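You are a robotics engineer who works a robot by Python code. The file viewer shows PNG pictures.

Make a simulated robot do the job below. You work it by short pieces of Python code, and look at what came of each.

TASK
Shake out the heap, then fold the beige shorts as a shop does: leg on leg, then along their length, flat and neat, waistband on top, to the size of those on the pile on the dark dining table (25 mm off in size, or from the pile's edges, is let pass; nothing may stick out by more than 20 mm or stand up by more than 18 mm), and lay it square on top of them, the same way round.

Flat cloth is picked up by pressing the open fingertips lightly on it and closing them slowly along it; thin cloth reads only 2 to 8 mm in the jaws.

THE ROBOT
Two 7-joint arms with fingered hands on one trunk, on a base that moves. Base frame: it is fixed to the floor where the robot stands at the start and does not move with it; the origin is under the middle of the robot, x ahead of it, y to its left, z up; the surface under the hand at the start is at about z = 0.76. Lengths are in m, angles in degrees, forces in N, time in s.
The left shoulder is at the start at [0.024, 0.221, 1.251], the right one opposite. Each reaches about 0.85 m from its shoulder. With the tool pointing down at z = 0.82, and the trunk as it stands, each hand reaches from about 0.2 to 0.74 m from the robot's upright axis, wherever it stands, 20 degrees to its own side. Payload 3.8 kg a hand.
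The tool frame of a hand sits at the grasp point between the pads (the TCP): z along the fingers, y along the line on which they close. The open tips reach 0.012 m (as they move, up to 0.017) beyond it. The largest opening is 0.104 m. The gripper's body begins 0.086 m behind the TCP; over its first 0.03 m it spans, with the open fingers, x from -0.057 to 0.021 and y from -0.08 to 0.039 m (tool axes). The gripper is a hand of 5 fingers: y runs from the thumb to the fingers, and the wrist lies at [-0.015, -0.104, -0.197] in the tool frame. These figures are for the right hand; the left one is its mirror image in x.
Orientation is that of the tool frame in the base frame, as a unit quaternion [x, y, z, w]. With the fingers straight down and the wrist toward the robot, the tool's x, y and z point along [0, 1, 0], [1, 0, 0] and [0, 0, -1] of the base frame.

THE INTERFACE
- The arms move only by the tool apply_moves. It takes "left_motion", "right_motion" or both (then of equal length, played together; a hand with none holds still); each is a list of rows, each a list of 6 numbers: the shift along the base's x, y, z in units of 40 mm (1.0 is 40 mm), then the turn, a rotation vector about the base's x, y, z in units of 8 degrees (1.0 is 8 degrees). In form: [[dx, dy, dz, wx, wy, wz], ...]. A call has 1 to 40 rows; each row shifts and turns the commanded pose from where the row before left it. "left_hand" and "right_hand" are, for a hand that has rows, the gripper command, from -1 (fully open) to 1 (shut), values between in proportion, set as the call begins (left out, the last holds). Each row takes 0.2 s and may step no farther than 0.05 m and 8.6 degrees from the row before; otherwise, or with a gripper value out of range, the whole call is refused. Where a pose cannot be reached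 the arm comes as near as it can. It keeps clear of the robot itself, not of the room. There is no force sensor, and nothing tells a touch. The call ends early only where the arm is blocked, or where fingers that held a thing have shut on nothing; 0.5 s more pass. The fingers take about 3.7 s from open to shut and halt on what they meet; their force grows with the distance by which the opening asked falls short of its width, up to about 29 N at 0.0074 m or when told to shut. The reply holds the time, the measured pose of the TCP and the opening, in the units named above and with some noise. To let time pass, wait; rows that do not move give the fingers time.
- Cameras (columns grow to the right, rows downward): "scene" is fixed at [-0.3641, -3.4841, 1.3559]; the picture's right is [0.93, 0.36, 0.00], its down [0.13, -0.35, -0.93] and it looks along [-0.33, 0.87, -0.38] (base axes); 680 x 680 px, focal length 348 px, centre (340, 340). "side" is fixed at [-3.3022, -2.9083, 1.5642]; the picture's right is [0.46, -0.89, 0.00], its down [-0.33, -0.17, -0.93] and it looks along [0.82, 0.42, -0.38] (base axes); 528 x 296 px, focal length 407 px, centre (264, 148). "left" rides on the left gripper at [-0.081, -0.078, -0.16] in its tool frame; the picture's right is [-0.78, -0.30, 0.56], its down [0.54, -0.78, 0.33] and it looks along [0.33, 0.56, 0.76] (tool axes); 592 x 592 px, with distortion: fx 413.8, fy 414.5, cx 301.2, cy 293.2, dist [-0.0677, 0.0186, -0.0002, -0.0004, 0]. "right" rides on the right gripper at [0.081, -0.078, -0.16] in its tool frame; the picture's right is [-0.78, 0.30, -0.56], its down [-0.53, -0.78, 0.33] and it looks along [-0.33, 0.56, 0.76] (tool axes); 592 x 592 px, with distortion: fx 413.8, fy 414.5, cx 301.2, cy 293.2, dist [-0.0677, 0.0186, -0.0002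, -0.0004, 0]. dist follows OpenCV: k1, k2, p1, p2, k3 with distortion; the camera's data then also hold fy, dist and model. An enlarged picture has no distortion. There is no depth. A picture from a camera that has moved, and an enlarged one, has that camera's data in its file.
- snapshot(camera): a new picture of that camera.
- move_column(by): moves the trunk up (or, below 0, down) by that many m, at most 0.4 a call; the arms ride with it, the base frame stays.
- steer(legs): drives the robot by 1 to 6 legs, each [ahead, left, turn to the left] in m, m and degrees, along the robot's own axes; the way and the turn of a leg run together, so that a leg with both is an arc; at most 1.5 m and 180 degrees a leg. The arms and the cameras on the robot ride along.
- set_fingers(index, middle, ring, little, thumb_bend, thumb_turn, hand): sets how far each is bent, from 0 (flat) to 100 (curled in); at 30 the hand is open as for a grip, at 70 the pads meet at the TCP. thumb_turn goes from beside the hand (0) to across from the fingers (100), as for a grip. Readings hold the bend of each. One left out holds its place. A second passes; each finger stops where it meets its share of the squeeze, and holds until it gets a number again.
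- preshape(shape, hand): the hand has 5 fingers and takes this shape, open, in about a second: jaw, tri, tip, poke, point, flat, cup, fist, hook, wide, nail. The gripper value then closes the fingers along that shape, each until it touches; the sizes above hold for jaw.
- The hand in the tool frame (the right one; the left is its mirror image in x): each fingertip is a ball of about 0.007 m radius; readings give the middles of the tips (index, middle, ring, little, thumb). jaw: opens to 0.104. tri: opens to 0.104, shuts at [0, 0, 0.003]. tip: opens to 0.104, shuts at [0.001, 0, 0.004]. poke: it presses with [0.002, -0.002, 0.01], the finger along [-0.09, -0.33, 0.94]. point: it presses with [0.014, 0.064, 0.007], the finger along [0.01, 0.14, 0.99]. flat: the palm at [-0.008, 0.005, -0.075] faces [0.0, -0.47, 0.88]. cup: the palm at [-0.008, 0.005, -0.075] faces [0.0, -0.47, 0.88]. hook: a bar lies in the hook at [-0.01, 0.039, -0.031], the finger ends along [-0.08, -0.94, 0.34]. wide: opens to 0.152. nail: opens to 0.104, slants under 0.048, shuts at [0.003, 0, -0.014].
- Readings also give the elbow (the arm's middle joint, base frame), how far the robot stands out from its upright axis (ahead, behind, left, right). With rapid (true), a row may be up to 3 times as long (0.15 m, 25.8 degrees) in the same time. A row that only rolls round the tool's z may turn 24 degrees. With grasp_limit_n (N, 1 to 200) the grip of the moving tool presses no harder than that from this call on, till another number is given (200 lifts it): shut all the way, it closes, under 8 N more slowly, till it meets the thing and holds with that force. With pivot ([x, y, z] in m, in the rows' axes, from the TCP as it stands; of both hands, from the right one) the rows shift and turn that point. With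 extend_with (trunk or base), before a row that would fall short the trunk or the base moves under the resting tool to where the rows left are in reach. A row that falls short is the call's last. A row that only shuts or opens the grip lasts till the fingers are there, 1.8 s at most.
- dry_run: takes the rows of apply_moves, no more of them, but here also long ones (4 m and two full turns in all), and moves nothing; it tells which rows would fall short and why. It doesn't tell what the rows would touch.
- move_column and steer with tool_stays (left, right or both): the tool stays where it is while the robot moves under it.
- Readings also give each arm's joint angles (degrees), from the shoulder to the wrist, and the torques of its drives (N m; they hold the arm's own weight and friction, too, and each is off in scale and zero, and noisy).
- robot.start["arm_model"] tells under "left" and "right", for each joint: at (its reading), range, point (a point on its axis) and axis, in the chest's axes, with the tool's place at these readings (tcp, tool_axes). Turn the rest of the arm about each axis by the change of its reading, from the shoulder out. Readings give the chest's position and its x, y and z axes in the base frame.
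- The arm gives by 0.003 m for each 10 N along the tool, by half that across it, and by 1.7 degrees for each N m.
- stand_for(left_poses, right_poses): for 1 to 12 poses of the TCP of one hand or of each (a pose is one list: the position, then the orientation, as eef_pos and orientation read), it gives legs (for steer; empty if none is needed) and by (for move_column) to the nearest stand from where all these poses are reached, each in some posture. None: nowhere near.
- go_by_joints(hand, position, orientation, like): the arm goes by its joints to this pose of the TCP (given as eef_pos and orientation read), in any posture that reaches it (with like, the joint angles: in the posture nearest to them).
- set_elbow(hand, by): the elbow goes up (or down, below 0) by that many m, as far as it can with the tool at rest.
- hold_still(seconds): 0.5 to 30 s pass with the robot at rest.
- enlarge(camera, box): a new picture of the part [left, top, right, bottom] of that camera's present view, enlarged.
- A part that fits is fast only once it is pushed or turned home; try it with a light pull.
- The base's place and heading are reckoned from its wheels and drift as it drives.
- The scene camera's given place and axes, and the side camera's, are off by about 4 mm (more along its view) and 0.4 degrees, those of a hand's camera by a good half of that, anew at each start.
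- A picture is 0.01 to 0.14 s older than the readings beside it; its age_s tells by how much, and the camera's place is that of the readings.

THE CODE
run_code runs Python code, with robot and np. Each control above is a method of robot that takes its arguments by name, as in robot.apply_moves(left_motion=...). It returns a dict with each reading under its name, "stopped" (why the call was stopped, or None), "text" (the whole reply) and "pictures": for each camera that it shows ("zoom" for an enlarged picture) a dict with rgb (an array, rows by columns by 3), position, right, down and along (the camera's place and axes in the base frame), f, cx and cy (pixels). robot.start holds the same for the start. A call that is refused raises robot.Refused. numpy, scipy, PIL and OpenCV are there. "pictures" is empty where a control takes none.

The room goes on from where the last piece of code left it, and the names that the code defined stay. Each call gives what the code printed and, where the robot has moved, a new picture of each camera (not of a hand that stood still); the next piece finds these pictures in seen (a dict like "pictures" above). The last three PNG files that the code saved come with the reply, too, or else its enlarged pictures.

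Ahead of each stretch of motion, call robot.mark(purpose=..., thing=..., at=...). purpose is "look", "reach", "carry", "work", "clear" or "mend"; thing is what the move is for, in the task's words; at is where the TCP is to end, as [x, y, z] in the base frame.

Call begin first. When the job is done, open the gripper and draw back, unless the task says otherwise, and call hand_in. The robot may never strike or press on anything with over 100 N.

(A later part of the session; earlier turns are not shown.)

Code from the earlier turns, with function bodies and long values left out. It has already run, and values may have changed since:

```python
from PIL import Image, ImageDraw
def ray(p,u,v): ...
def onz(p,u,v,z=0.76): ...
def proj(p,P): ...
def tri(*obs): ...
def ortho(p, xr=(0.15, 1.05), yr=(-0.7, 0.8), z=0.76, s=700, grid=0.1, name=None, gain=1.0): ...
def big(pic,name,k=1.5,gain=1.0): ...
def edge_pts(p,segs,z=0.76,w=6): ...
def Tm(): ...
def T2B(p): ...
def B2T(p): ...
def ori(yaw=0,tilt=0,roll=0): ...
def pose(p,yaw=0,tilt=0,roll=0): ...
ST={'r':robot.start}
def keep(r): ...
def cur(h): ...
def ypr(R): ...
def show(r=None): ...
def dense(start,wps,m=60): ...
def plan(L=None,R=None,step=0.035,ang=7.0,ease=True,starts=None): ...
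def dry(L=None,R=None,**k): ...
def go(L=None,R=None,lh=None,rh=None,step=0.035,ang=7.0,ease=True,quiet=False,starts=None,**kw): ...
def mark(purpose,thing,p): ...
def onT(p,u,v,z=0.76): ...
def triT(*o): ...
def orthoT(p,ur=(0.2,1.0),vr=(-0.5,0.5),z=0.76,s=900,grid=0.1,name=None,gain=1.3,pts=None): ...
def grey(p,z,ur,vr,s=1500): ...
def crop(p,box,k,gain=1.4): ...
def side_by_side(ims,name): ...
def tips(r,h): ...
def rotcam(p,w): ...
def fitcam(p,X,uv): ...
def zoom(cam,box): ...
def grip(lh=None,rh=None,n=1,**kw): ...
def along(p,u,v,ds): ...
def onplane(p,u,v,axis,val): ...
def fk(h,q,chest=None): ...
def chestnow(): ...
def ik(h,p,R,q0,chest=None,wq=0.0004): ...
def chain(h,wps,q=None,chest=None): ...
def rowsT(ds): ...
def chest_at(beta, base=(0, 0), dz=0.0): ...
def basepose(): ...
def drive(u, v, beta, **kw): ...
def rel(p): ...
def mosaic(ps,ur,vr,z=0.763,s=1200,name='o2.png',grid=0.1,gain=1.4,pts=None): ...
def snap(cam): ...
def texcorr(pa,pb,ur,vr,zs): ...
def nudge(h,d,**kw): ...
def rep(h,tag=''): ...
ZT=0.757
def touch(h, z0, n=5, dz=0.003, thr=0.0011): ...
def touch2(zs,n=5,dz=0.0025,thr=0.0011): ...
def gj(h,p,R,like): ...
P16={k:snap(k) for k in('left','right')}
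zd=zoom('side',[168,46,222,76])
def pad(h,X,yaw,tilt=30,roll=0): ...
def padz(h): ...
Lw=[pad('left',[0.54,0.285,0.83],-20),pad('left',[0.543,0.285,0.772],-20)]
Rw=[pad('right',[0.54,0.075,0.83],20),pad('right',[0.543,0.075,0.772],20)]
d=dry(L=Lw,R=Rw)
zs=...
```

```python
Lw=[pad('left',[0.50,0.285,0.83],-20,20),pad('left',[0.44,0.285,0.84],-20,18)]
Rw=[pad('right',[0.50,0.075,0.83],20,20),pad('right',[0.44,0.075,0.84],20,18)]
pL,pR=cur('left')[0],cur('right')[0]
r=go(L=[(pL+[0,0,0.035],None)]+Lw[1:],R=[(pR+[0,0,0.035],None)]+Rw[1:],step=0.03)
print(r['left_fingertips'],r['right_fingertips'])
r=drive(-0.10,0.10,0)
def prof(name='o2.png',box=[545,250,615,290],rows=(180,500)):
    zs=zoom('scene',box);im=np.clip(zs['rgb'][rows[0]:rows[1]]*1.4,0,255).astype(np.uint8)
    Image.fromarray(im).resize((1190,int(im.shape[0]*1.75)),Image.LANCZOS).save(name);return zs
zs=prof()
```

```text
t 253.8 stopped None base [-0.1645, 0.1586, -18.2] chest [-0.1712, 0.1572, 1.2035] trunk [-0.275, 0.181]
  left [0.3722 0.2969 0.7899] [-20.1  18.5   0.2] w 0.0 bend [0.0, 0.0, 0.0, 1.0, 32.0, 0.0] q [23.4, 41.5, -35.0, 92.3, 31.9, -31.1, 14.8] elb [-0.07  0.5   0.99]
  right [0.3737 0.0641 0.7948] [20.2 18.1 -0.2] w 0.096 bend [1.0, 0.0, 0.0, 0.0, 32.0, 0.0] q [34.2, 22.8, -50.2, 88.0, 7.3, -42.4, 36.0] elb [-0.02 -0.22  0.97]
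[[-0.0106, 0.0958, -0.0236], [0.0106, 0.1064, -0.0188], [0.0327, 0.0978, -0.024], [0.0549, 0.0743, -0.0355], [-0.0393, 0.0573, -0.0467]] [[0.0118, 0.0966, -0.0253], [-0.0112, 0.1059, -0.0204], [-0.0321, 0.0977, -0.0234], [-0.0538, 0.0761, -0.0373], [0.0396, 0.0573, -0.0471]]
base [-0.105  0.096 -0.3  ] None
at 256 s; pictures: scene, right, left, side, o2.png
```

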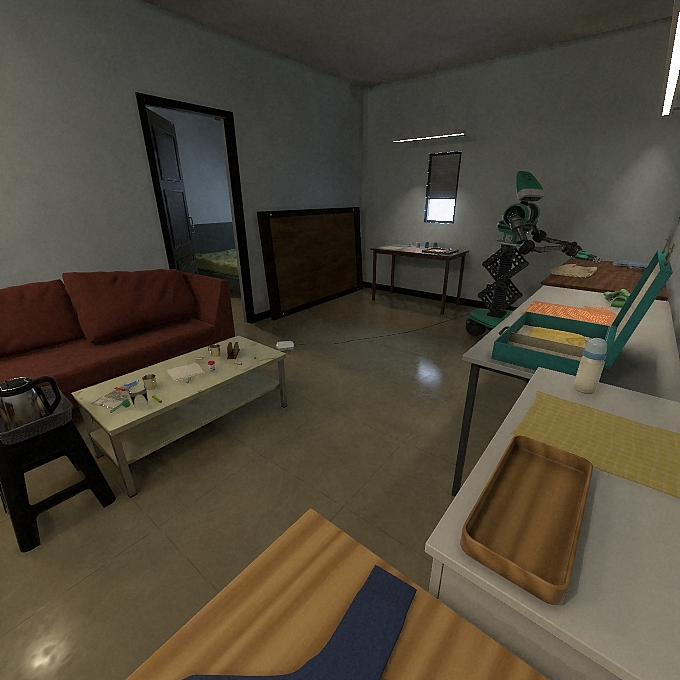

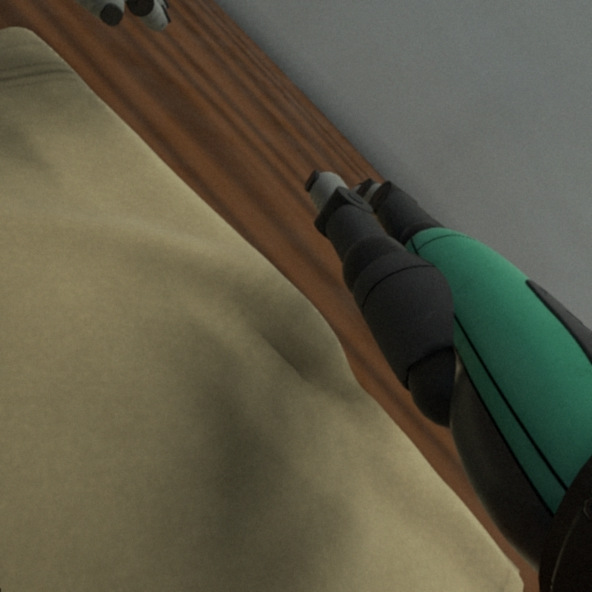

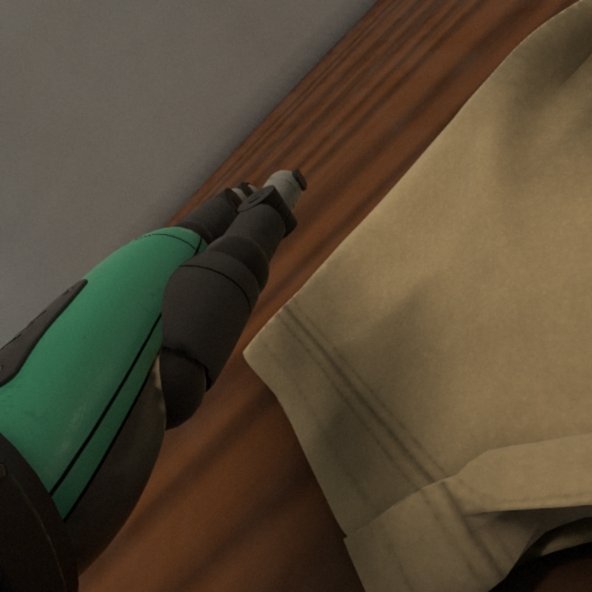

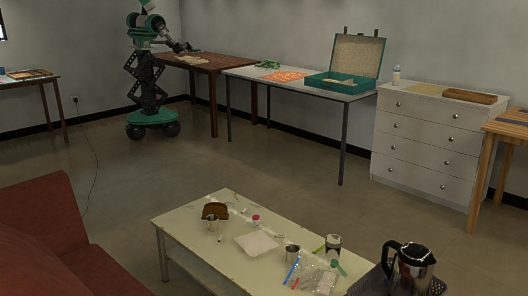

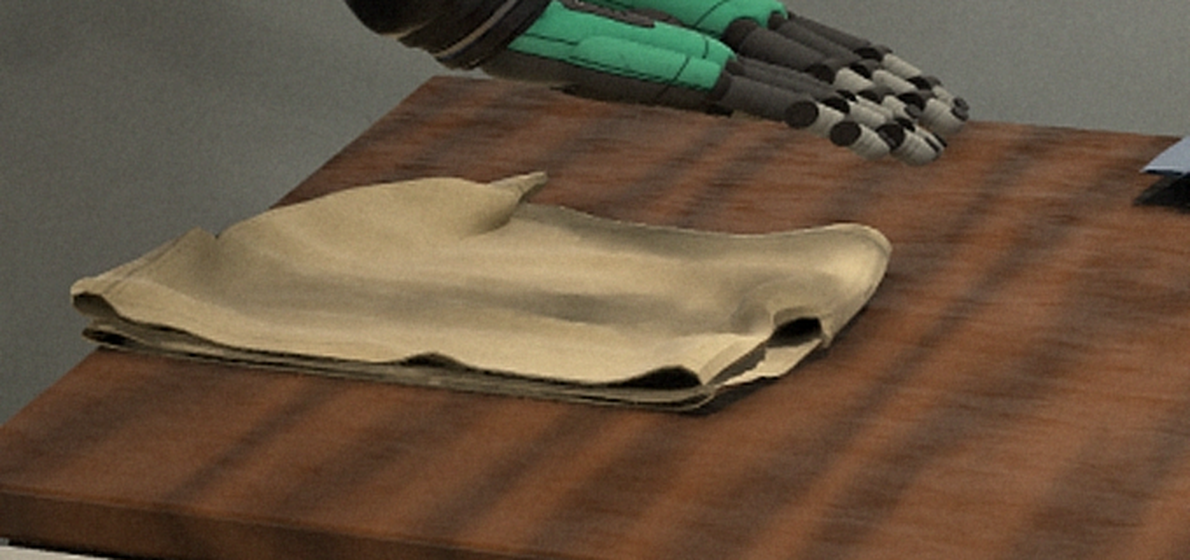

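```python
def PP(h): return np.array([-0.011 if h=='right' else 0.011,0.097,-0.0155])
def pad(h,X,yaw,tilt=18,roll=0):
    R=ori(yaw,tilt,roll);return np.array(X)-Tm().T@R.apply(PP(h)),R
def padz(h):
    p,R=cur(h);return (p+Tm().T@R.apply(PP(h))).round(4)
P17={k:snap(k) for k in('left','right')}
print('fold edge',onT(P17['left'],245,352,0.775).round(3),onT(P17['left'],400,178,0.77).round(3),onT(P17['right'],330,325,0.775).round(3),onT(P17['right'],200,200,0.77).round(3))
Lw=[pad('left',[0.548,0.295,0.80],-15),pad('left',[0.548,0.295,0.768],-15)]
Rw=[pad('right',[0.546,0.07,0.80],15),pad('right',[0.546,0.07,0.768],15)]
d=dry(L=Lw,R=Rw)
if 'every row' in d['text']:
    r=go(L=Lw,R=Rw,step=0.025,quiet=True);rep('left');rep('right')
    zs_=touch2({'left':cur('left')[0][2],'right':cur('right')[0][2]},dz=0.004,thr=0.004,n=4)
    print(padz('left'),padz('right'),ST['r']['left_bend'],ST['r']['right_bend'])
    r=keep(robot.hold_still(seconds=1.0))
    zs=prof('o1.png')
    r=go(L=[pad('left',[0.548,0.27,0.815],-15)],R=[pad('right',[0.53,0.05,0.815],15)],step=0.025,quiet=True)
    zs=prof('o2.png')
```

```text
fold edge [0.545 0.329 0.775] [0.564 0.179 0.77 ] [0.553 0.06  0.775] [0.551 0.174 0.77 ]
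dry 3 every row is in reach
left fingertips at the last pose, as now bent (base frame): [[0.596, 0.096, 0.777], [0.618, 0.109, 0.775], [0.621, 0.133, 0.777], [0.612, 0.165, 0.782], [0.544, 0.096, 0.787]]
right fingertips at the last pose, as now bent (base frame): [[0.537, -0.078, 0.777], [0.547, -0.101, 0.776], [0.537, -0.123, 0.777], [0.511, -0.143, 0.783], [0.495, -0.048, 0.786]]
 [0.4597 0.3072 0.724 ] [-15.   18.1  -0.2] tipz [0.7762 0.7753 0.7771 0.7807 0.7863] tq [9.6, 3.34, 5.68, 5.92, -0.29, 0.92, 0.08] w 0.0
 [0.4568 0.0578 0.7234] [15.2 17.8 -0.2] tipz [0.777  0.7753 0.7757 0.7823 0.7857] tq [12.3, -1.08, 3.98, 6.75, -0.58, 0.76, -0.03] w 0.096
l 0.7200 [0.46   0.3068 0.7206] [-15.   18.2  -0.1] tipz [0.7729 0.7774 0.774  0.7774 0.7834] tq [10.4, 4.37, 5.19, 5.47, -0.12, 0.77, -0.01] w 0.0
r 0.7194 [0.4578 0.0575 0.7196] [15.2 18.  -0.1] tipz [0.7735 0.7721 0.7721 0.7787 0.782 ] tq [10.97, -0.87, 3.81, 6.03, -0.55, 0.62, -0.06] w 0.096
l 0.7160 [0.4599 0.3071 0.7187] [-15.1  18.6   0.1] tipz [0.7734 0.7732 0.7708 0.7762 0.7817] tq [7.9, 3.52, 4.75, 4.34, -0.15, 0.3, 0.1] w 0.0
r 0.7154 [0.4574 0.0579 0.7166] [15.3 18.2 -0.3] tipz [0.7707 0.7699 0.7709 0.7761 0.779 ] tq [10.07, 0.04, 3.63, 5.26, -0.45, 0.39, 0.07] w 0.096
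l 0.7120 [0.4604 0.3072 0.7156] [-15.2  19.   -0.1] tipz [0.7722 0.7701 0.7765 0.7733 0.7789] tq [7.06, 3.55, 4.37, 3.97, -0.23, 0.0, 0.03] w 0.0
r 0.7114 [0.4578 0.0579 0.7131] [15.3 18.2 -0.3] tipz [0.7672 0.7636 0.7664 0.7726 0.7755] tq [10.35, -0.66, 3.35, 5.28, -0.4, 0.33, 0.01] w 0.096
l 0.7080 [0.4617 0.307  0.7148] [-15.1  19.5   0. ] tipz [0.7712 0.7703 0.7712 0.7731 0.7785] tq [3.67, 3.46, 2.41, 1.79, -0.07, -1.01, -0.04] w 0.096
r 0.7074 [0.4576 0.0578 0.709 ] [15.4 18.3 -0.3] tipz [0.7633 0.7613 0.7635 0.7674 0.7715] tq [9.2, 0.1, 3.26, 4.58, -0.3, 0.17, 0.03] w 0.096
[0.5478 0.2951 0.7618] [0.5445 0.0705 0.7543] [0.0, 0.0, 0.0, 1.0, 32.0, 0.0] [0.0, 0.0, 0.0, 1.0, 32.0, 0.0]
at 263 s; pictures: scene, right, left, side, o1.png, o2.png
```

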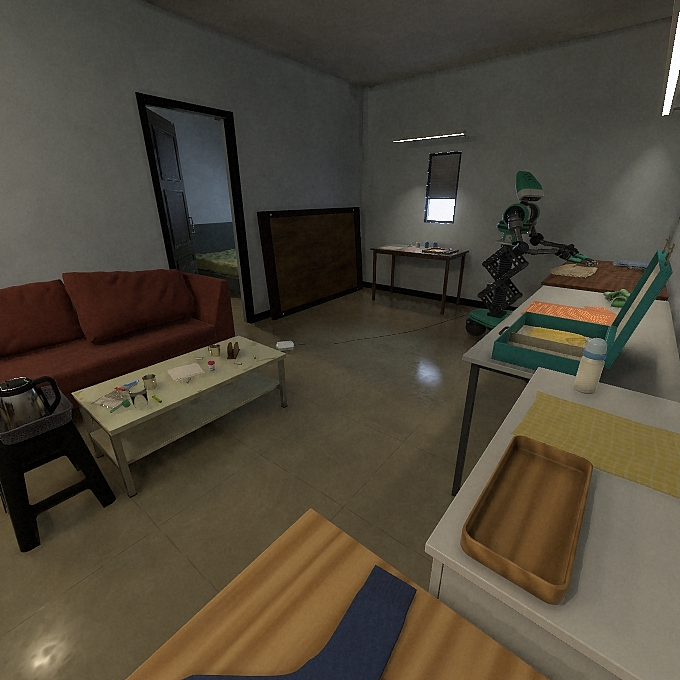

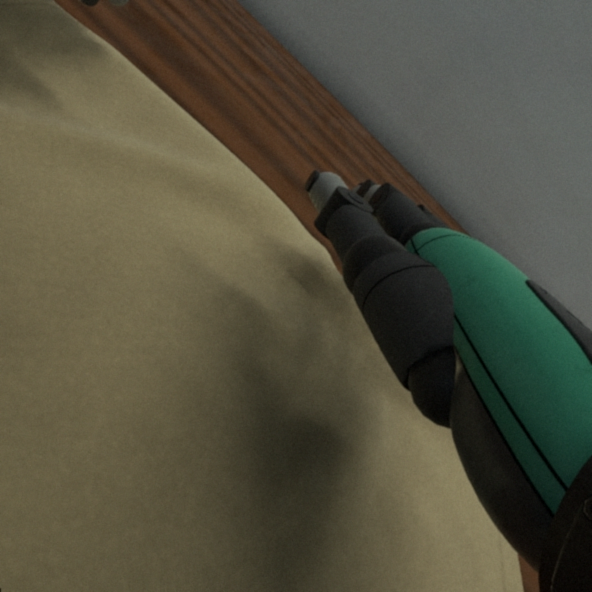

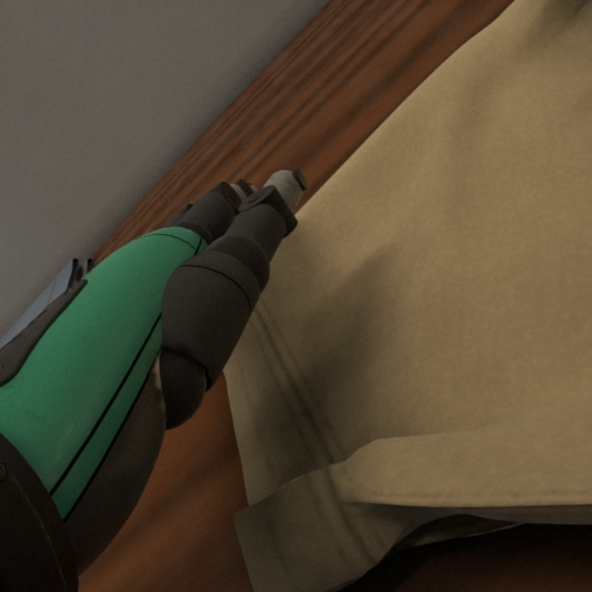

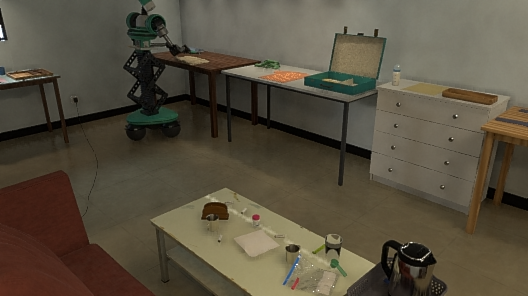

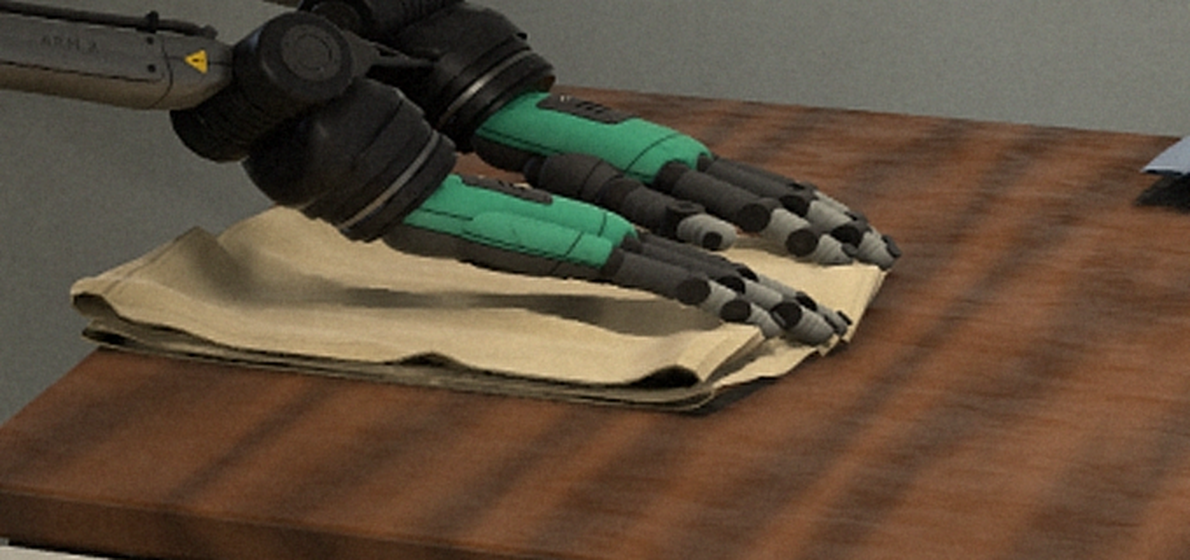

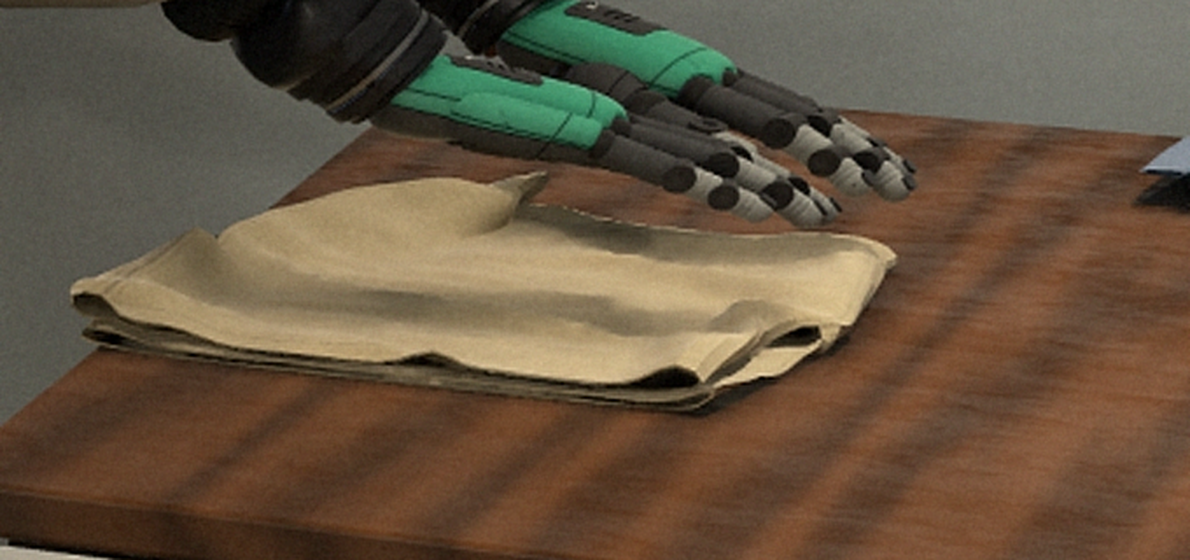

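```python
def seq(steps,hands=('left','right'),**kw):
    # steps: list of (Lpose,Rpose,step,dwell); played as one flowing call (split at 40 rows)
    st={h:cur(h) for h in hands};rows={h+'_motion':[] for h in hands}
    for Lp,Rp,sp,dw in steps:
        tg={'left':Lp,'right':Rp}
        w={h:[tg[h] if tg[h] is not None else st[h]] for h in hands}
        rr=plan(w.get('left'),w.get('right'),step=sp,ease=False,starts=st)
        for h in hands:
            rows[h+'_motion']+=rr[h+'_motion']+[[0]*6]*dw
            st[h]=(np.array(w[h][0][0],float),w[h][0][1])
    return rows
def play(rows,check=True,**kw):
    n=len(next(iter(rows.values())))
    if check:
        m=int(np.ceil(n/40));rr={k:[list(np.sum(v[i:i+m],0)) for i in range(0,n,m)] for k,v in rows.items()}
        t=robot.dry_run(**rr)['text'].split('\n');print('dry',n,[x for x in t if 'fingertips' not in x])
        if 'every row' not in t[0]:return None
    for i in range(0,n,40):
        r=keep(robot.apply_moves(**{k:v[i:i+40] for k,v in rows.items()},**(kw if i==0 else {})))
        if r['stopped']:break
    show(r);return r
def pats(Ls,Rs,zl=0.756,zr=0.749,up=0.805,slide=(0,0),tilt=18):
    steps=[];sl=np.array([slide[0],slide[1],0])
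    for a_,b_ in zip(Ls,Rs):
        f=lambda h,q,z,s=0:(None if q is None else pad(h,np.array([q[0],q[1],z])-sl*s,q[2],tilt))
        steps+=[(f('left',a_,up,1),f('right',b_,up-0.005,1),0.035,0),(f('left',a_,zl+0.018,0.6),f('right',b_,zr+0.018,0.6),0.02,0),(f('left',a_,zl),f('right',b_,zr),0.01,3),(f('left',a_,up-0.01),f('right',b_,up-0.015),0.03,0)]
    return steps
mark('work','beige shorts',pad('right',[0.515,-0.12,0.8],10)[0])
stp=pats([(0.551,0.235,-10),(0.551,0.18,-10),(0.551,0.125,-10)],[(0.533,0.0,10),(0.523,-0.06,5),(0.515,-0.118,5)])
r=play(seq(stp))
zs=prof('o2.png')
```

```text
dry 33 ['every row is in reach']
t 270.4 stopped None base [-0.0707, 0.1233, -18.2] chest [-0.0739, 0.1251, 1.2034] trunk [-0.275, 0.181]
  left [0.4628 0.1289 0.7501] [-10.1  17.9   0.1] w 0.096 bend [0.0, 0.0, 0.0, 0.0, 32.0, 0.0] q [22.1, 12.1, -39.3, 84.6, -12.4, -43.6, 40.7] elb [0.04 0.36 0.93]
  right [ 0.4276 -0.1139  0.7449] [ 5.  17.7  0.1] w 0.096 bend [0.0, 0.0, 1.0, 0.0, 70.0, 0.0] q [14.1, 40.5, -36.5, 97.9, -1.3, -36.7, 50.2] elb [-0.01 -0.3   0.97]
at 270 s; pictures: scene, right, left, side, o2.png
```

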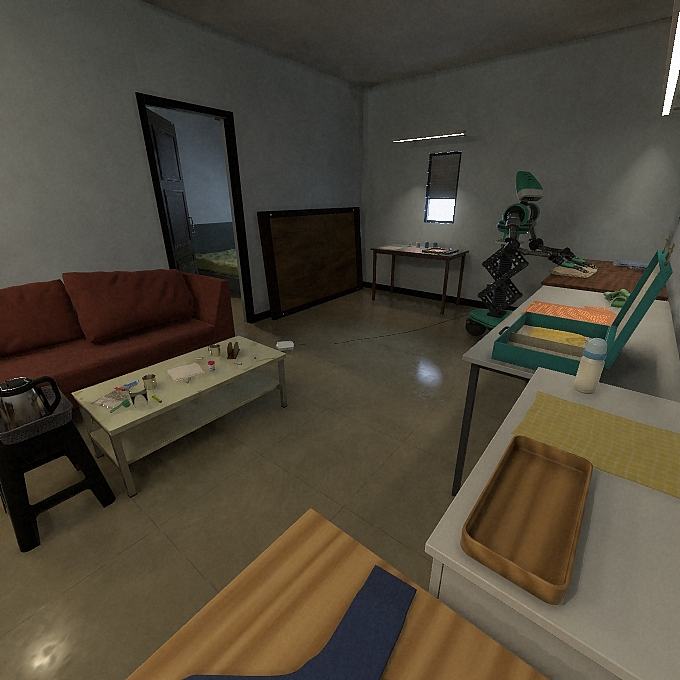

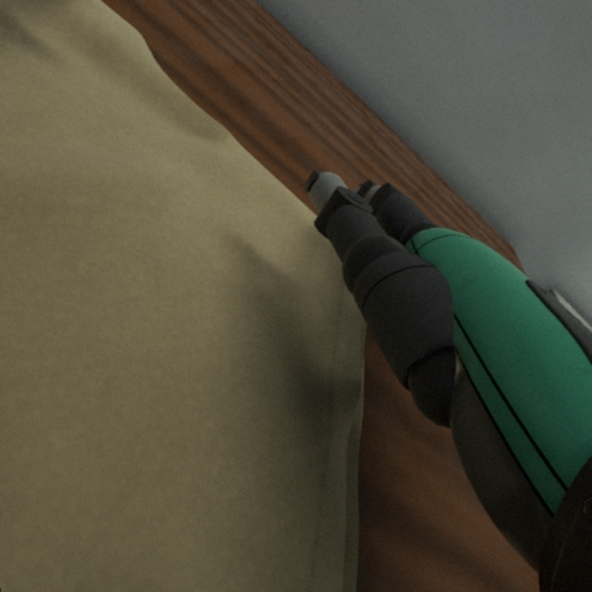

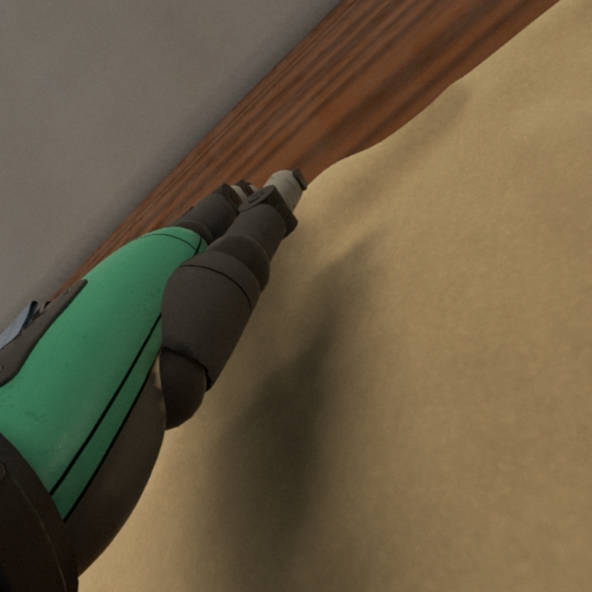

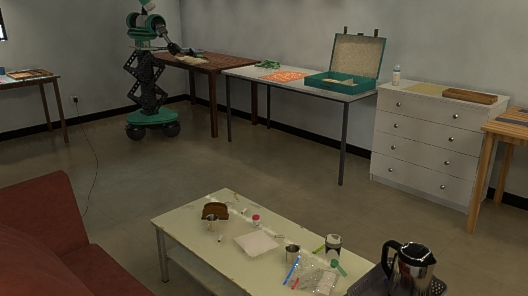

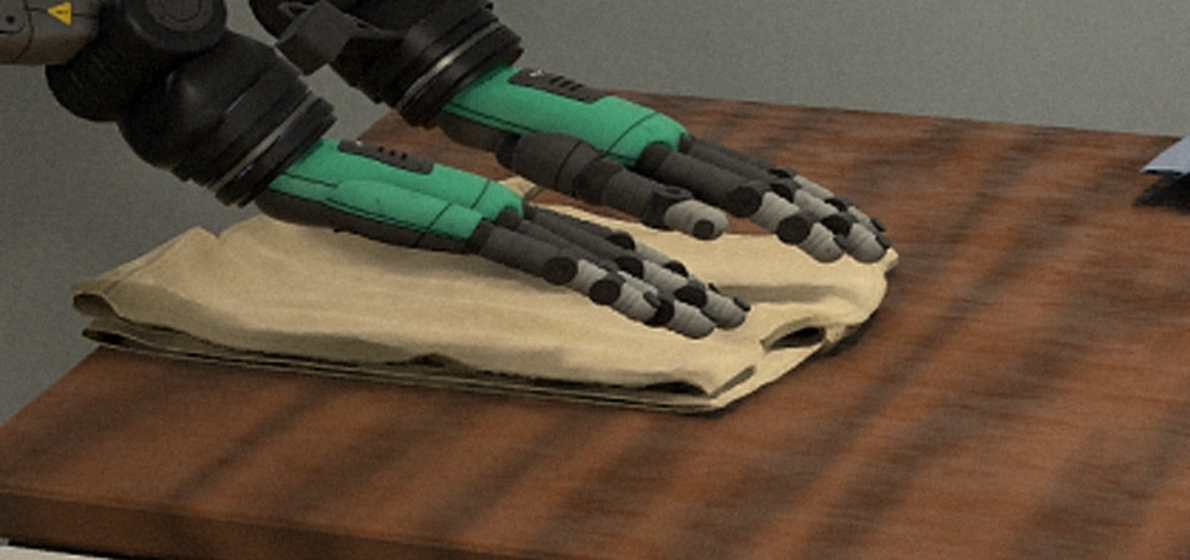

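```python
Ls=[(0.318,0.115,-20),(0.340,0.175,-25),(0.370,0.235,-25),(0.392,0.295,-15)]
Rs=[(0.287,-0.122,12),(0.292,-0.068,15),(0.298,-0.012,20),(0.305,0.048,25)]
mark('work','beige shorts',pad('right',[0.305,0.048,0.8],25)[0])
stp=[(pad('left',[0.50,0.125,0.825],-12),pad('right',[0.47,-0.12,0.82],7),0.035,0)]+pats(Ls,Rs,up=0.82,slide=(-0.022,0))
r=play(seq(stp))
if r:
    zs=prof('o1.png')
    zd=zoom('side',[168,46,222,76]);big(zd,'o2.png',1.7,1.3)
```

```text
dry 59 ['every row is in reach']
t 283.8 stopped None base [-0.0707, 0.1233, -18.2] chest [-0.0743, 0.1254, 1.204] trunk [-0.275, 0.181]
  left [0.3043 0.3072 0.7661] [-14.7  18.1  -0.3] w 0.0 bend [0.0, 0.0, 0.0, 0.0, 32.0, 0.0] q [-14.2, 53.8, -22.8, 120.7, -4.6, -30.5, 51.3] elb [-0.1   0.55  1.02]
  right [0.2204 0.0206 0.7599] [25.1 17.9 -0.2] w 0.0 bend [0.0, 0.0, 0.0, 1.0, 70.0, 0.0] q [-12.4, 44.5, -41.7, 127.4, -21.3, -38.7, 49.4] elb [-0.12 -0.31  0.98]
at 284 s; pictures: scene, right, left, side, o1.png, o2.png
```

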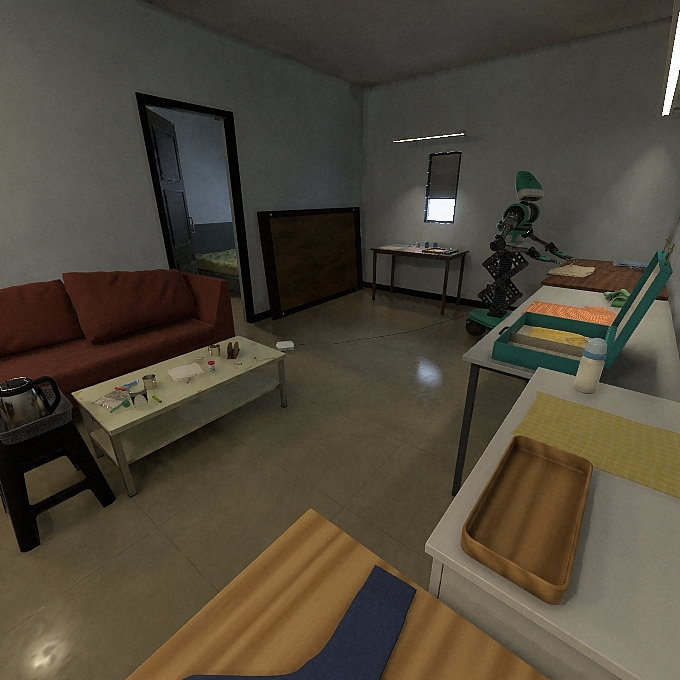

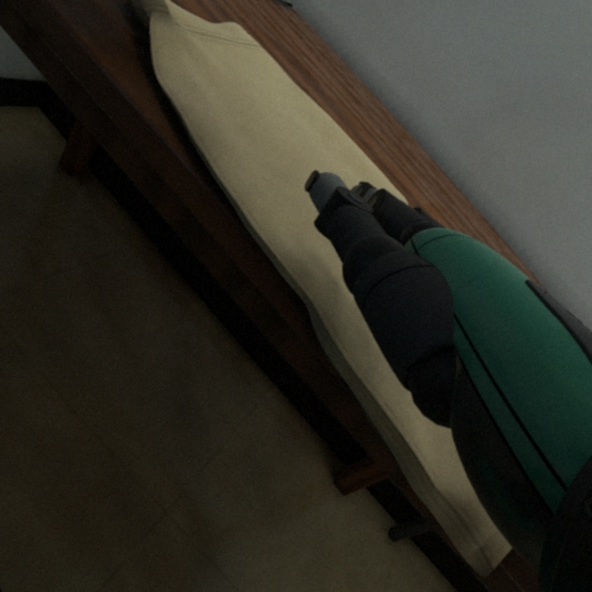

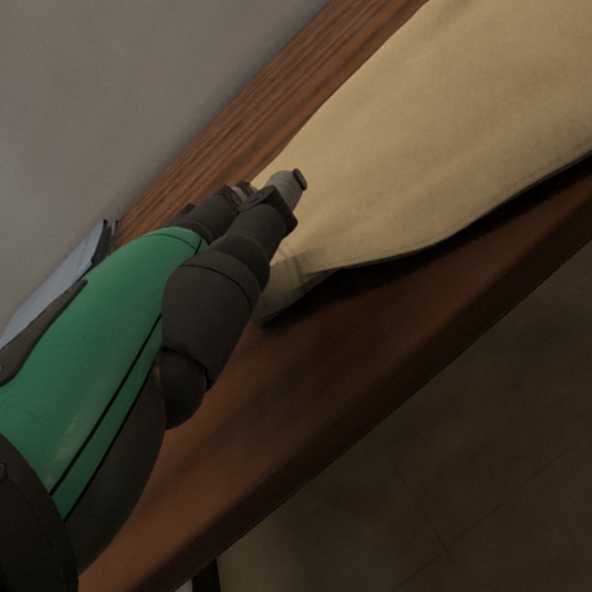

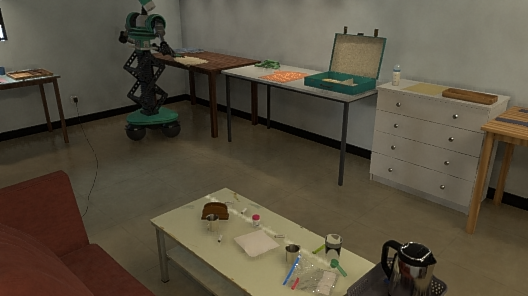

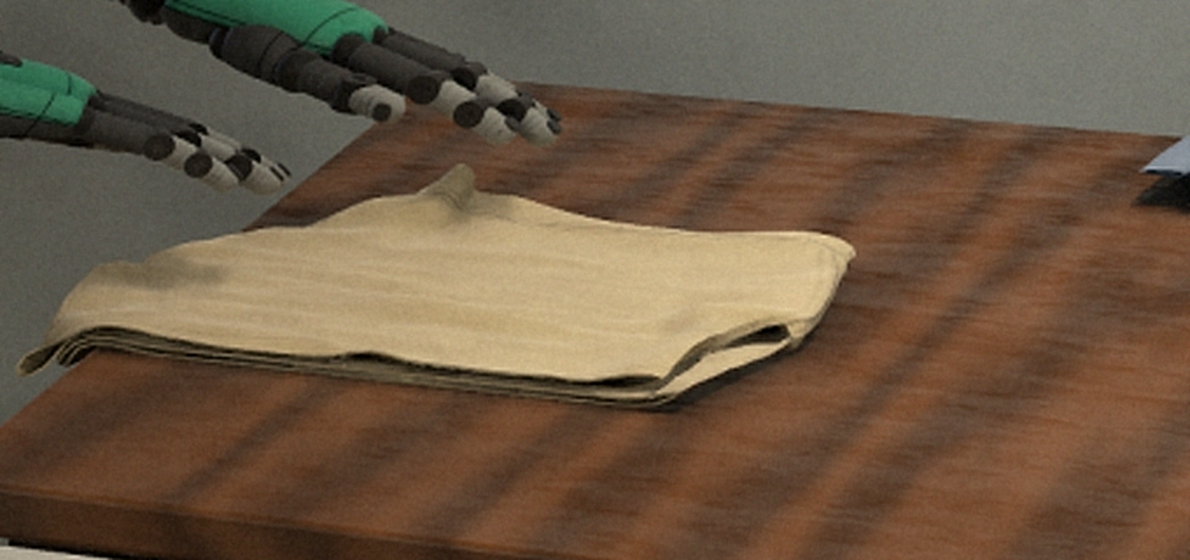

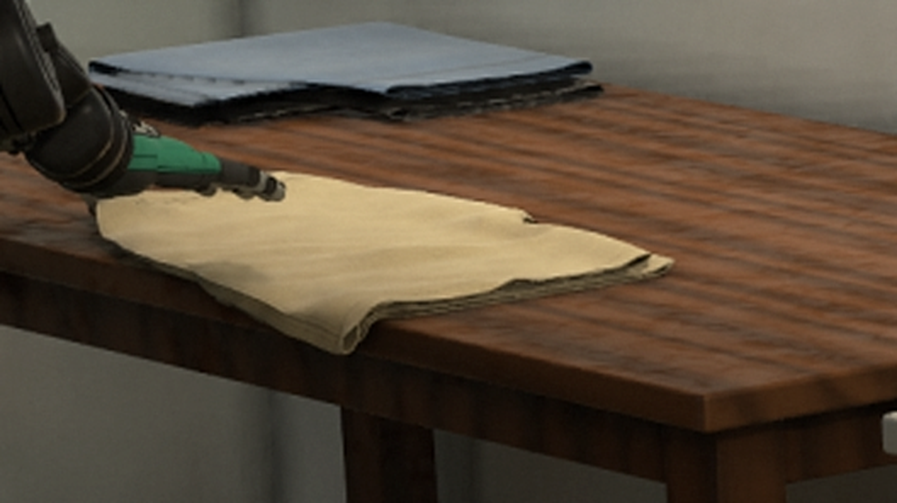

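```python
mark('reach','beige shorts',[0.45,0.32,0.80])
Lw=[([0.34,0.32,0.85],ori(-20,12,0)),([0.38,0.35,0.93],ori(-45,0,0))]
Rw=[([0.24,-0.02,0.84],ori(25,12,0)),([0.29,-0.09,0.95],ori(30,0,0))]
d=dry(L=Lw,R=Rw)
if 'every row' in d['text']:
    r=go(L=Lw,R=Rw,quiet=True)
    for h in('left','right'): r=keep(robot.preshape(shape='jaw',hand=h))
    show()
    P18={k:snap(k) for k in('left','right')}
    mosaic([P18['left'],P18['right']],(0.2,0.62),(-0.22,0.40),z=0.765,name='o1.png',s=1700,grid=0.05)
    c=proj(P18['left'],T2B([0.38,0.29,0.775]));print(c)
    zl=zoom('left',np.clip([c[0]-80,c[1]-80,c[0]+80,c[1]+80],0,592));big(zl,'o2.png',1.3,1.5)
```

```text
dry 8 every row is in reach
left fingertips at the last pose, as now bent (base frame): [[0.503, 0.126, 0.954], [0.527, 0.127, 0.949], [0.543, 0.144, 0.954], [0.552, 0.175, 0.966], [0.458, 0.147, 0.977]]
right fingertips at the last pose, as now bent (base frame): [[0.34, -0.142, 0.976], [0.354, -0.163, 0.97], [0.351, -0.186, 0.975], [0.333, -0.211, 0.986], [0.295, -0.123, 0.998]]
t 288.0 stopped None base [-0.0707, 0.1233, -18.2] chest [-0.0742, 0.1253, 1.204] trunk [-0.275, 0.181]
  left [0.3803 0.35   0.9304] [-45.    0.1   0.2] w 0.0955 bend [31.0, 30.0, 30.0, 30.0, 35.0, 97.0] q [36.8, 66.8, -34.3, 109.1, 80.8, -60.1, -16.1] elb [0.02 0.58 1.1 ]
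  right [ 0.2894 -0.0896  0.9503] [30.2 -0.  -0.2] w 0.0979 bend [29.0, 28.0, 26.0, 26.0, 32.0, 92.0] q [21.7, 70.3, -24.2, 137.2, 57.7, -65.2, 24.3] elb [-0.01 -0.4   1.1 ]
[442.31038514 334.7383345 ]
at 290 s; pictures: scene, right, left, side, o1.png, o2.png
```

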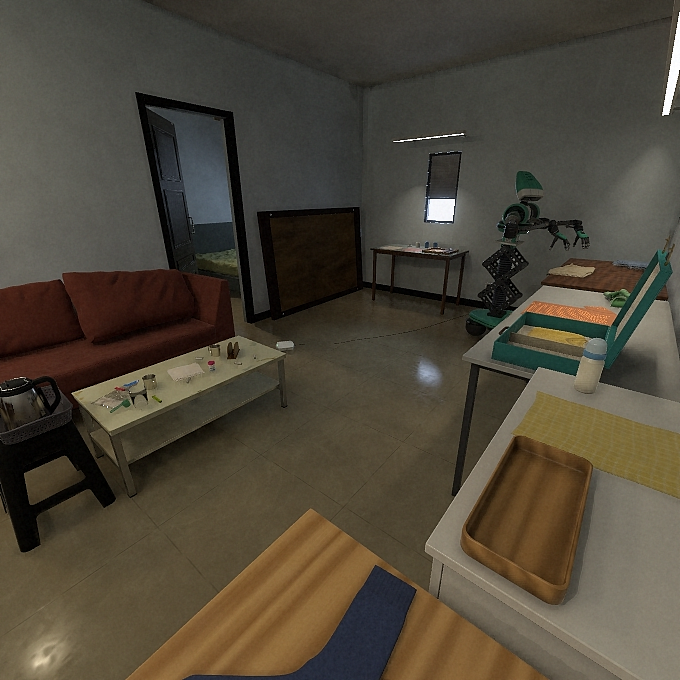

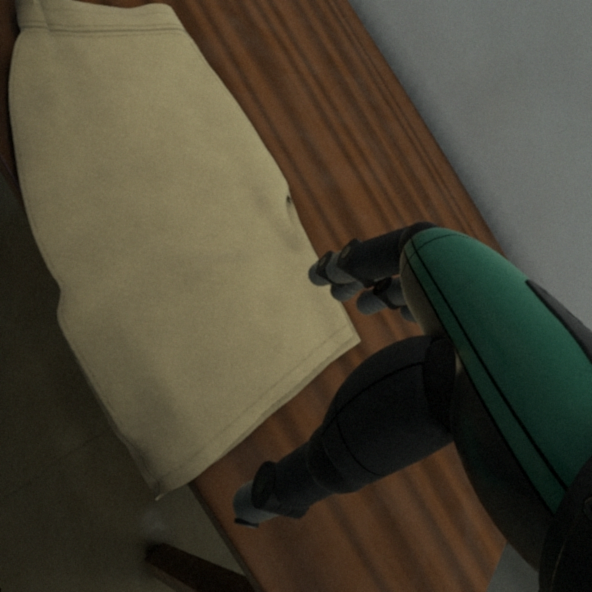

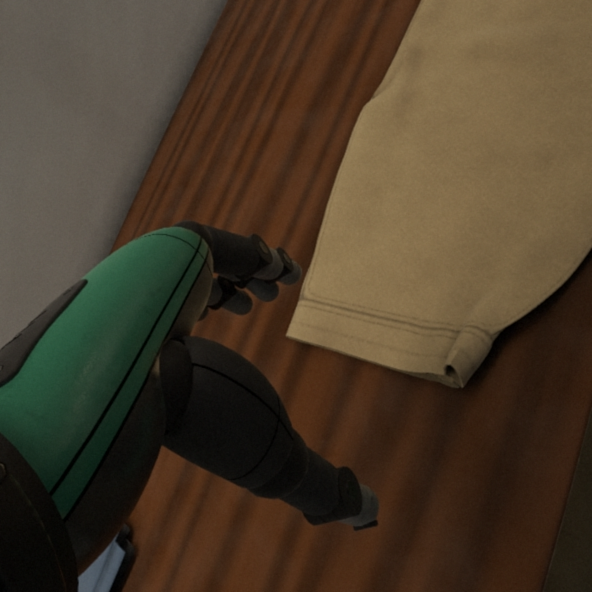

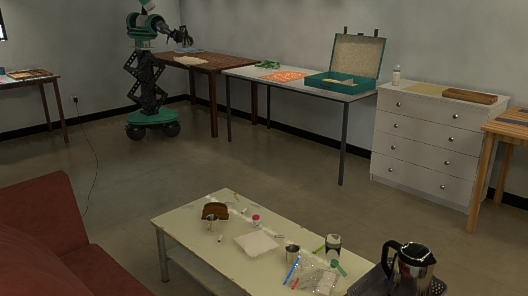

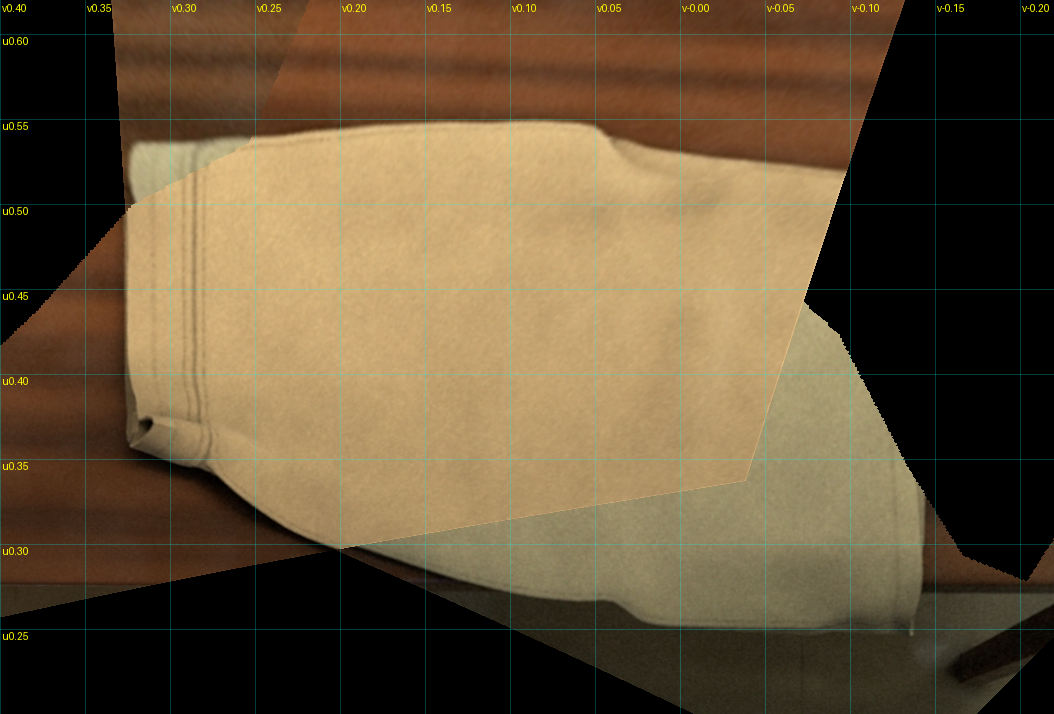

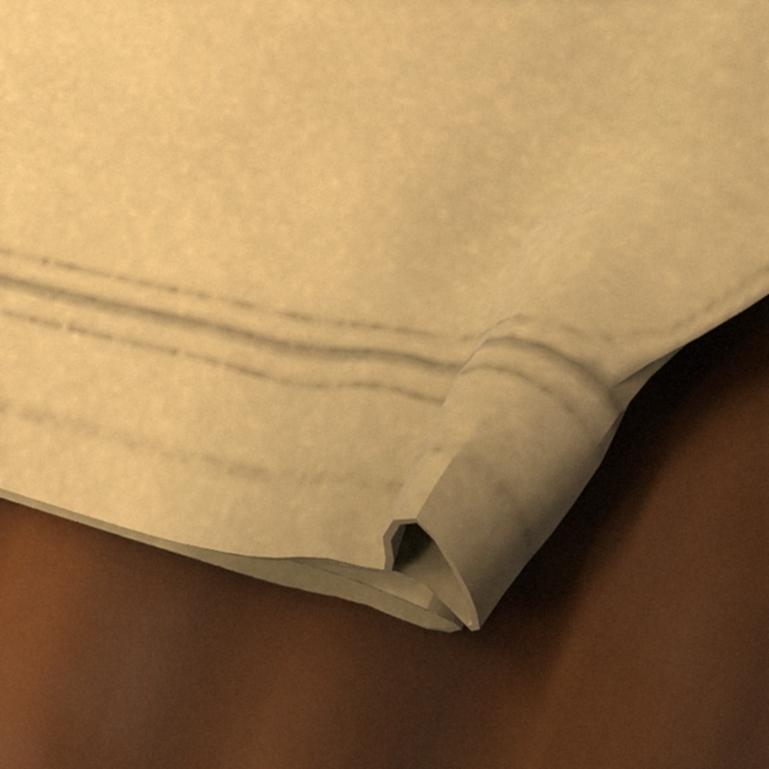

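```python
mark('reach','beige shorts',[0.385,0.305,0.78])
r=drive(-0.03,0.03,0)
r=keep(robot.move_column(by=-0.085));show()
Lw=[([0.49,0.33,0.87],ori(-70,6,0)),([0.505,0.315,0.83],ori(-85,6,0))]
Rw=[([0.38,0.08,0.88],ori(60,0,0)),([0.385,0.295,0.83],ori(85,-4,0))]
L1=[([0.505,0.305,0.77],ori(-85,6,0)),([0.505,0.06,1.0],ori(-80,6,0)),([0.505,-0.19,0.79],ori(-75,0,0))]
R1=[([0.385,0.305,0.77],ori(85,-4,0)),([0.385,0.06,1.0],ori(82,15,0)),([0.385,-0.19,0.79],ori(82,35,0))]
chain('left',Lw+L1);chain('right',Rw+R1)
d=dry(L=Lw+L1,R=Rw+R1)
```

```text
base [-0.029  0.027  0.2  ] None
t 294.4 stopped None base [-0.0195, 0.035, -17.7] chest [0.0042, 0.0273, 1.1163] trunk [-0.191, 0.266]
  left [0.4558 0.2842 0.8466] [-44.6   0.2   0.5] w 0.0955 bend [31.0, 30.0, 30.0, 30.0, 35.0, 97.0] q [29.6, 67.8, -20.8, 115.7, 79.2, -62.2, -14.5] elb [0.1  0.52 1.  ]
  right [ 0.368  -0.1558  0.8665] [30.6  0.1 -0.2] w 0.0972 bend [30.0, 30.0, 30.0, 31.0, 34.0, 97.0] q [18.8, 76.1, -16.5, 143.1, 58.6, -62.7, 28.0] elb [ 0.08 -0.48  1.04]
l [0.49 0.33 0.87] q [ 42.  57. -19.  91.  98. -82. -56.] err 0.000 0.0 elb [0.14 0.49 0.98] wr [0.46 0.45 1.06]
l [0.5  0.32 0.83] q [ 50.  48. -26.  78.  96. -90. -73.] err 0.000 0.0 elb [0.18 0.46 0.97] wr [0.51 0.44 1.02]
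l [0.5  0.3  0.77] q [ 46.  45. -28.  74.  93. -85. -78.] err 0.000 0.0 elb [0.18 0.45 0.95] wr [0.51 0.43 0.96]
l [0.5  0.06 1.  ] q [ 72.  24. -36.  92.  82. -90. -28.] err 0.000 0.0 elb [0.28 0.35 1.  ] wr [0.5  0.19 1.19]
l [ 0.5  -0.19  0.79] q [ 68. -12. -59.  54.  57. -62. -25.] err 0.000 0.0 elb [0.28 0.17 0.97] wr [ 0.49 -0.09  0.99]
r [0.38 0.08 0.88] q [ 55.  24. -53. 122.  49. -84.  13.] err 0.000 0.0 elb [ 0.24 -0.29  0.92] wr [ 0.34 -0.02  1.08]
r [0.38 0.3  0.83] q [ 65. -15. -64.  71.  52. -74. -14.] err 0.000 0.0 elb [ 0.27 -0.09  0.96] wr [0.39 0.2  1.03]
r [0.38 0.3  0.77] q [ 62. -16. -67.  64.  51. -67. -18.] err 0.000 0.0 elb [ 0.25 -0.08  0.95] wr [0.39 0.21 0.97]
r [0.38 0.06 1.  ] q [ 54.  20. -29. 120.  74. -89. -13.] err 0.000 0.0 elb [ 0.25 -0.28  0.92] wr [ 0.38 -0.09  1.16]
r [ 0.38 -0.19  0.79] q [  9.  21.  18. 100.  95. -99. -78.] err 0.000 0.0 elb [ 0.06 -0.31  0.84] wr [ 0.37 -0.39  0.89]
dry 35 every row is in reach
left fingertips at the last pose, as now bent (base frame): [[0.411, -0.395, 0.787], [0.428, -0.395, 0.785], [0.445, -0.396, 0.789], [0.46, -0.395, 0.807], [0.423, -0.276, 0.788]]
right fingertips at the last pose, as now bent (base frame): [[0.323, -0.252, 0.821], [0.339, -0.258, 0.821], [0.352, -0.268, 0.823], [0.361, -0.286, 0.838], [0.286, -0.342, 0.754]]
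at 295 s; pictures: scene, right, left, side
```

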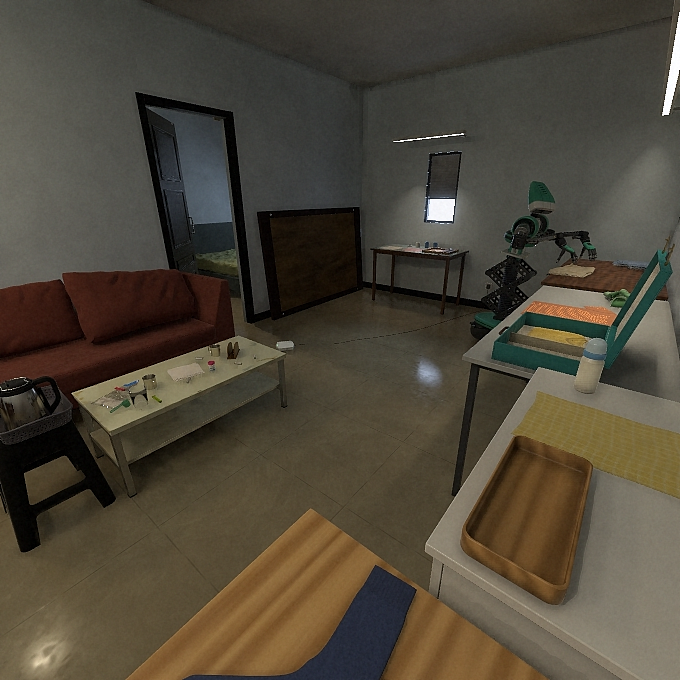

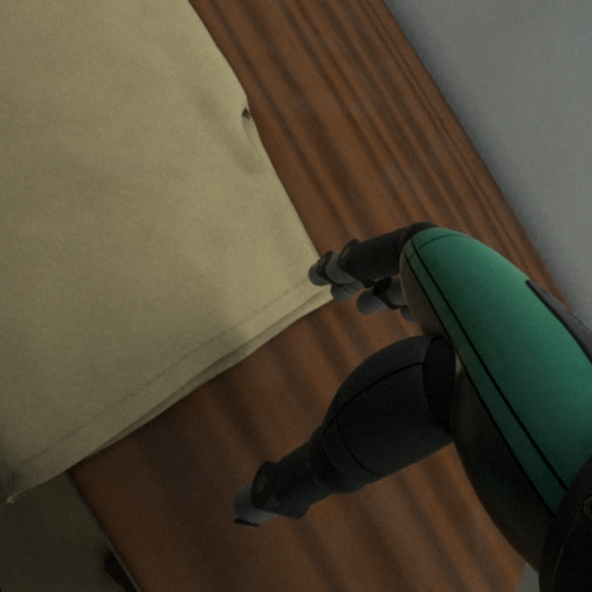

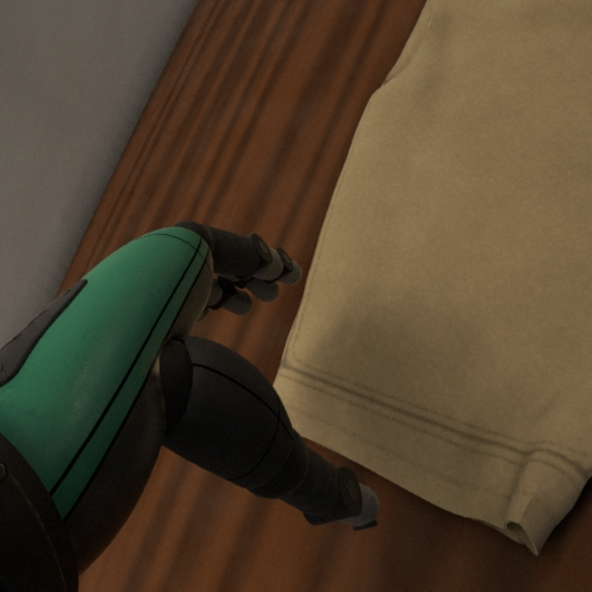

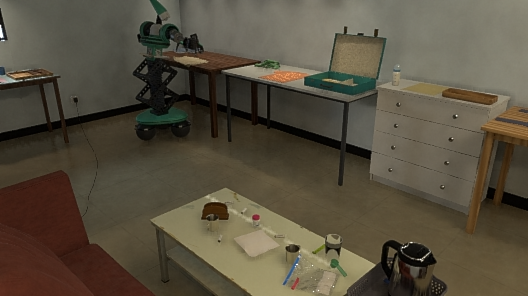

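```python
P19={k:snap(k) for k in('left','right')}
print('wb',[onT(P19['left'],*uv,0.764).round(3) for uv in[(300,437),(440,507),(535,556)]],'cf',[onT(P19['left'],*uv,0.766).round(3) for uv in[(280,365),(372,97)]])
print('hem',[onT(P19['right'],*uv,0.76).round(3) for uv in[(330,300),(200,385),(70,468)]],'table edge',onT(P19['right'],130,570,ZT).round(3))
r=go(L=Lw,R=Rw,lh=0.0,rh=0.0)
P20={k:snap(k) for k in('left','right')}
mosaic([P20['left'],P20['right']],(0.3,0.62),(0.15,0.42),z=0.764,name='o1.png',s=2200,grid=0.05)
```

```text
wb [array([0.5  , 0.328, 0.764]), array([0.402, 0.327, 0.764]), array([0.355, 0.328, 0.764])] cf [array([0.537, 0.289, 0.766]), array([0.544, 0.055, 0.766])]
hem [array([ 0.51 , -0.145,  0.76 ]), array([ 0.369, -0.144,  0.76 ]), array([ 0.282, -0.142,  0.76 ])] table edge [ 0.28  -0.207  0.757]
t 301.5 stopped None base [-0.0196, 0.0349, -17.7] chest [0.0044, 0.027, 1.1162] trunk [-0.191, 0.266]
  left [0.5038 0.3151 0.829 ] [-85.3   5.8  -0.1] w 0.0517 bend [50.0, 50.0, 50.0, 50.0, 51.0, 100.0] q [50.5, 48.9, -27.6, 77.7, 97.1, -89.6, -73.5] elb [0.18 0.46 0.97]
  right [0.3847 0.2943 0.8287] [85.1 -4.2  0.2] w 0.0517 bend [50.0, 50.0, 50.0, 50.0, 50.0, 100.0] q [75.4, -11.3, -75.2, 71.0, 64.9, -66.8, -8.9] elb [ 0.29 -0.11  1.  ]
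at 302 s; pictures: scene, right, left, side, o1.png
```

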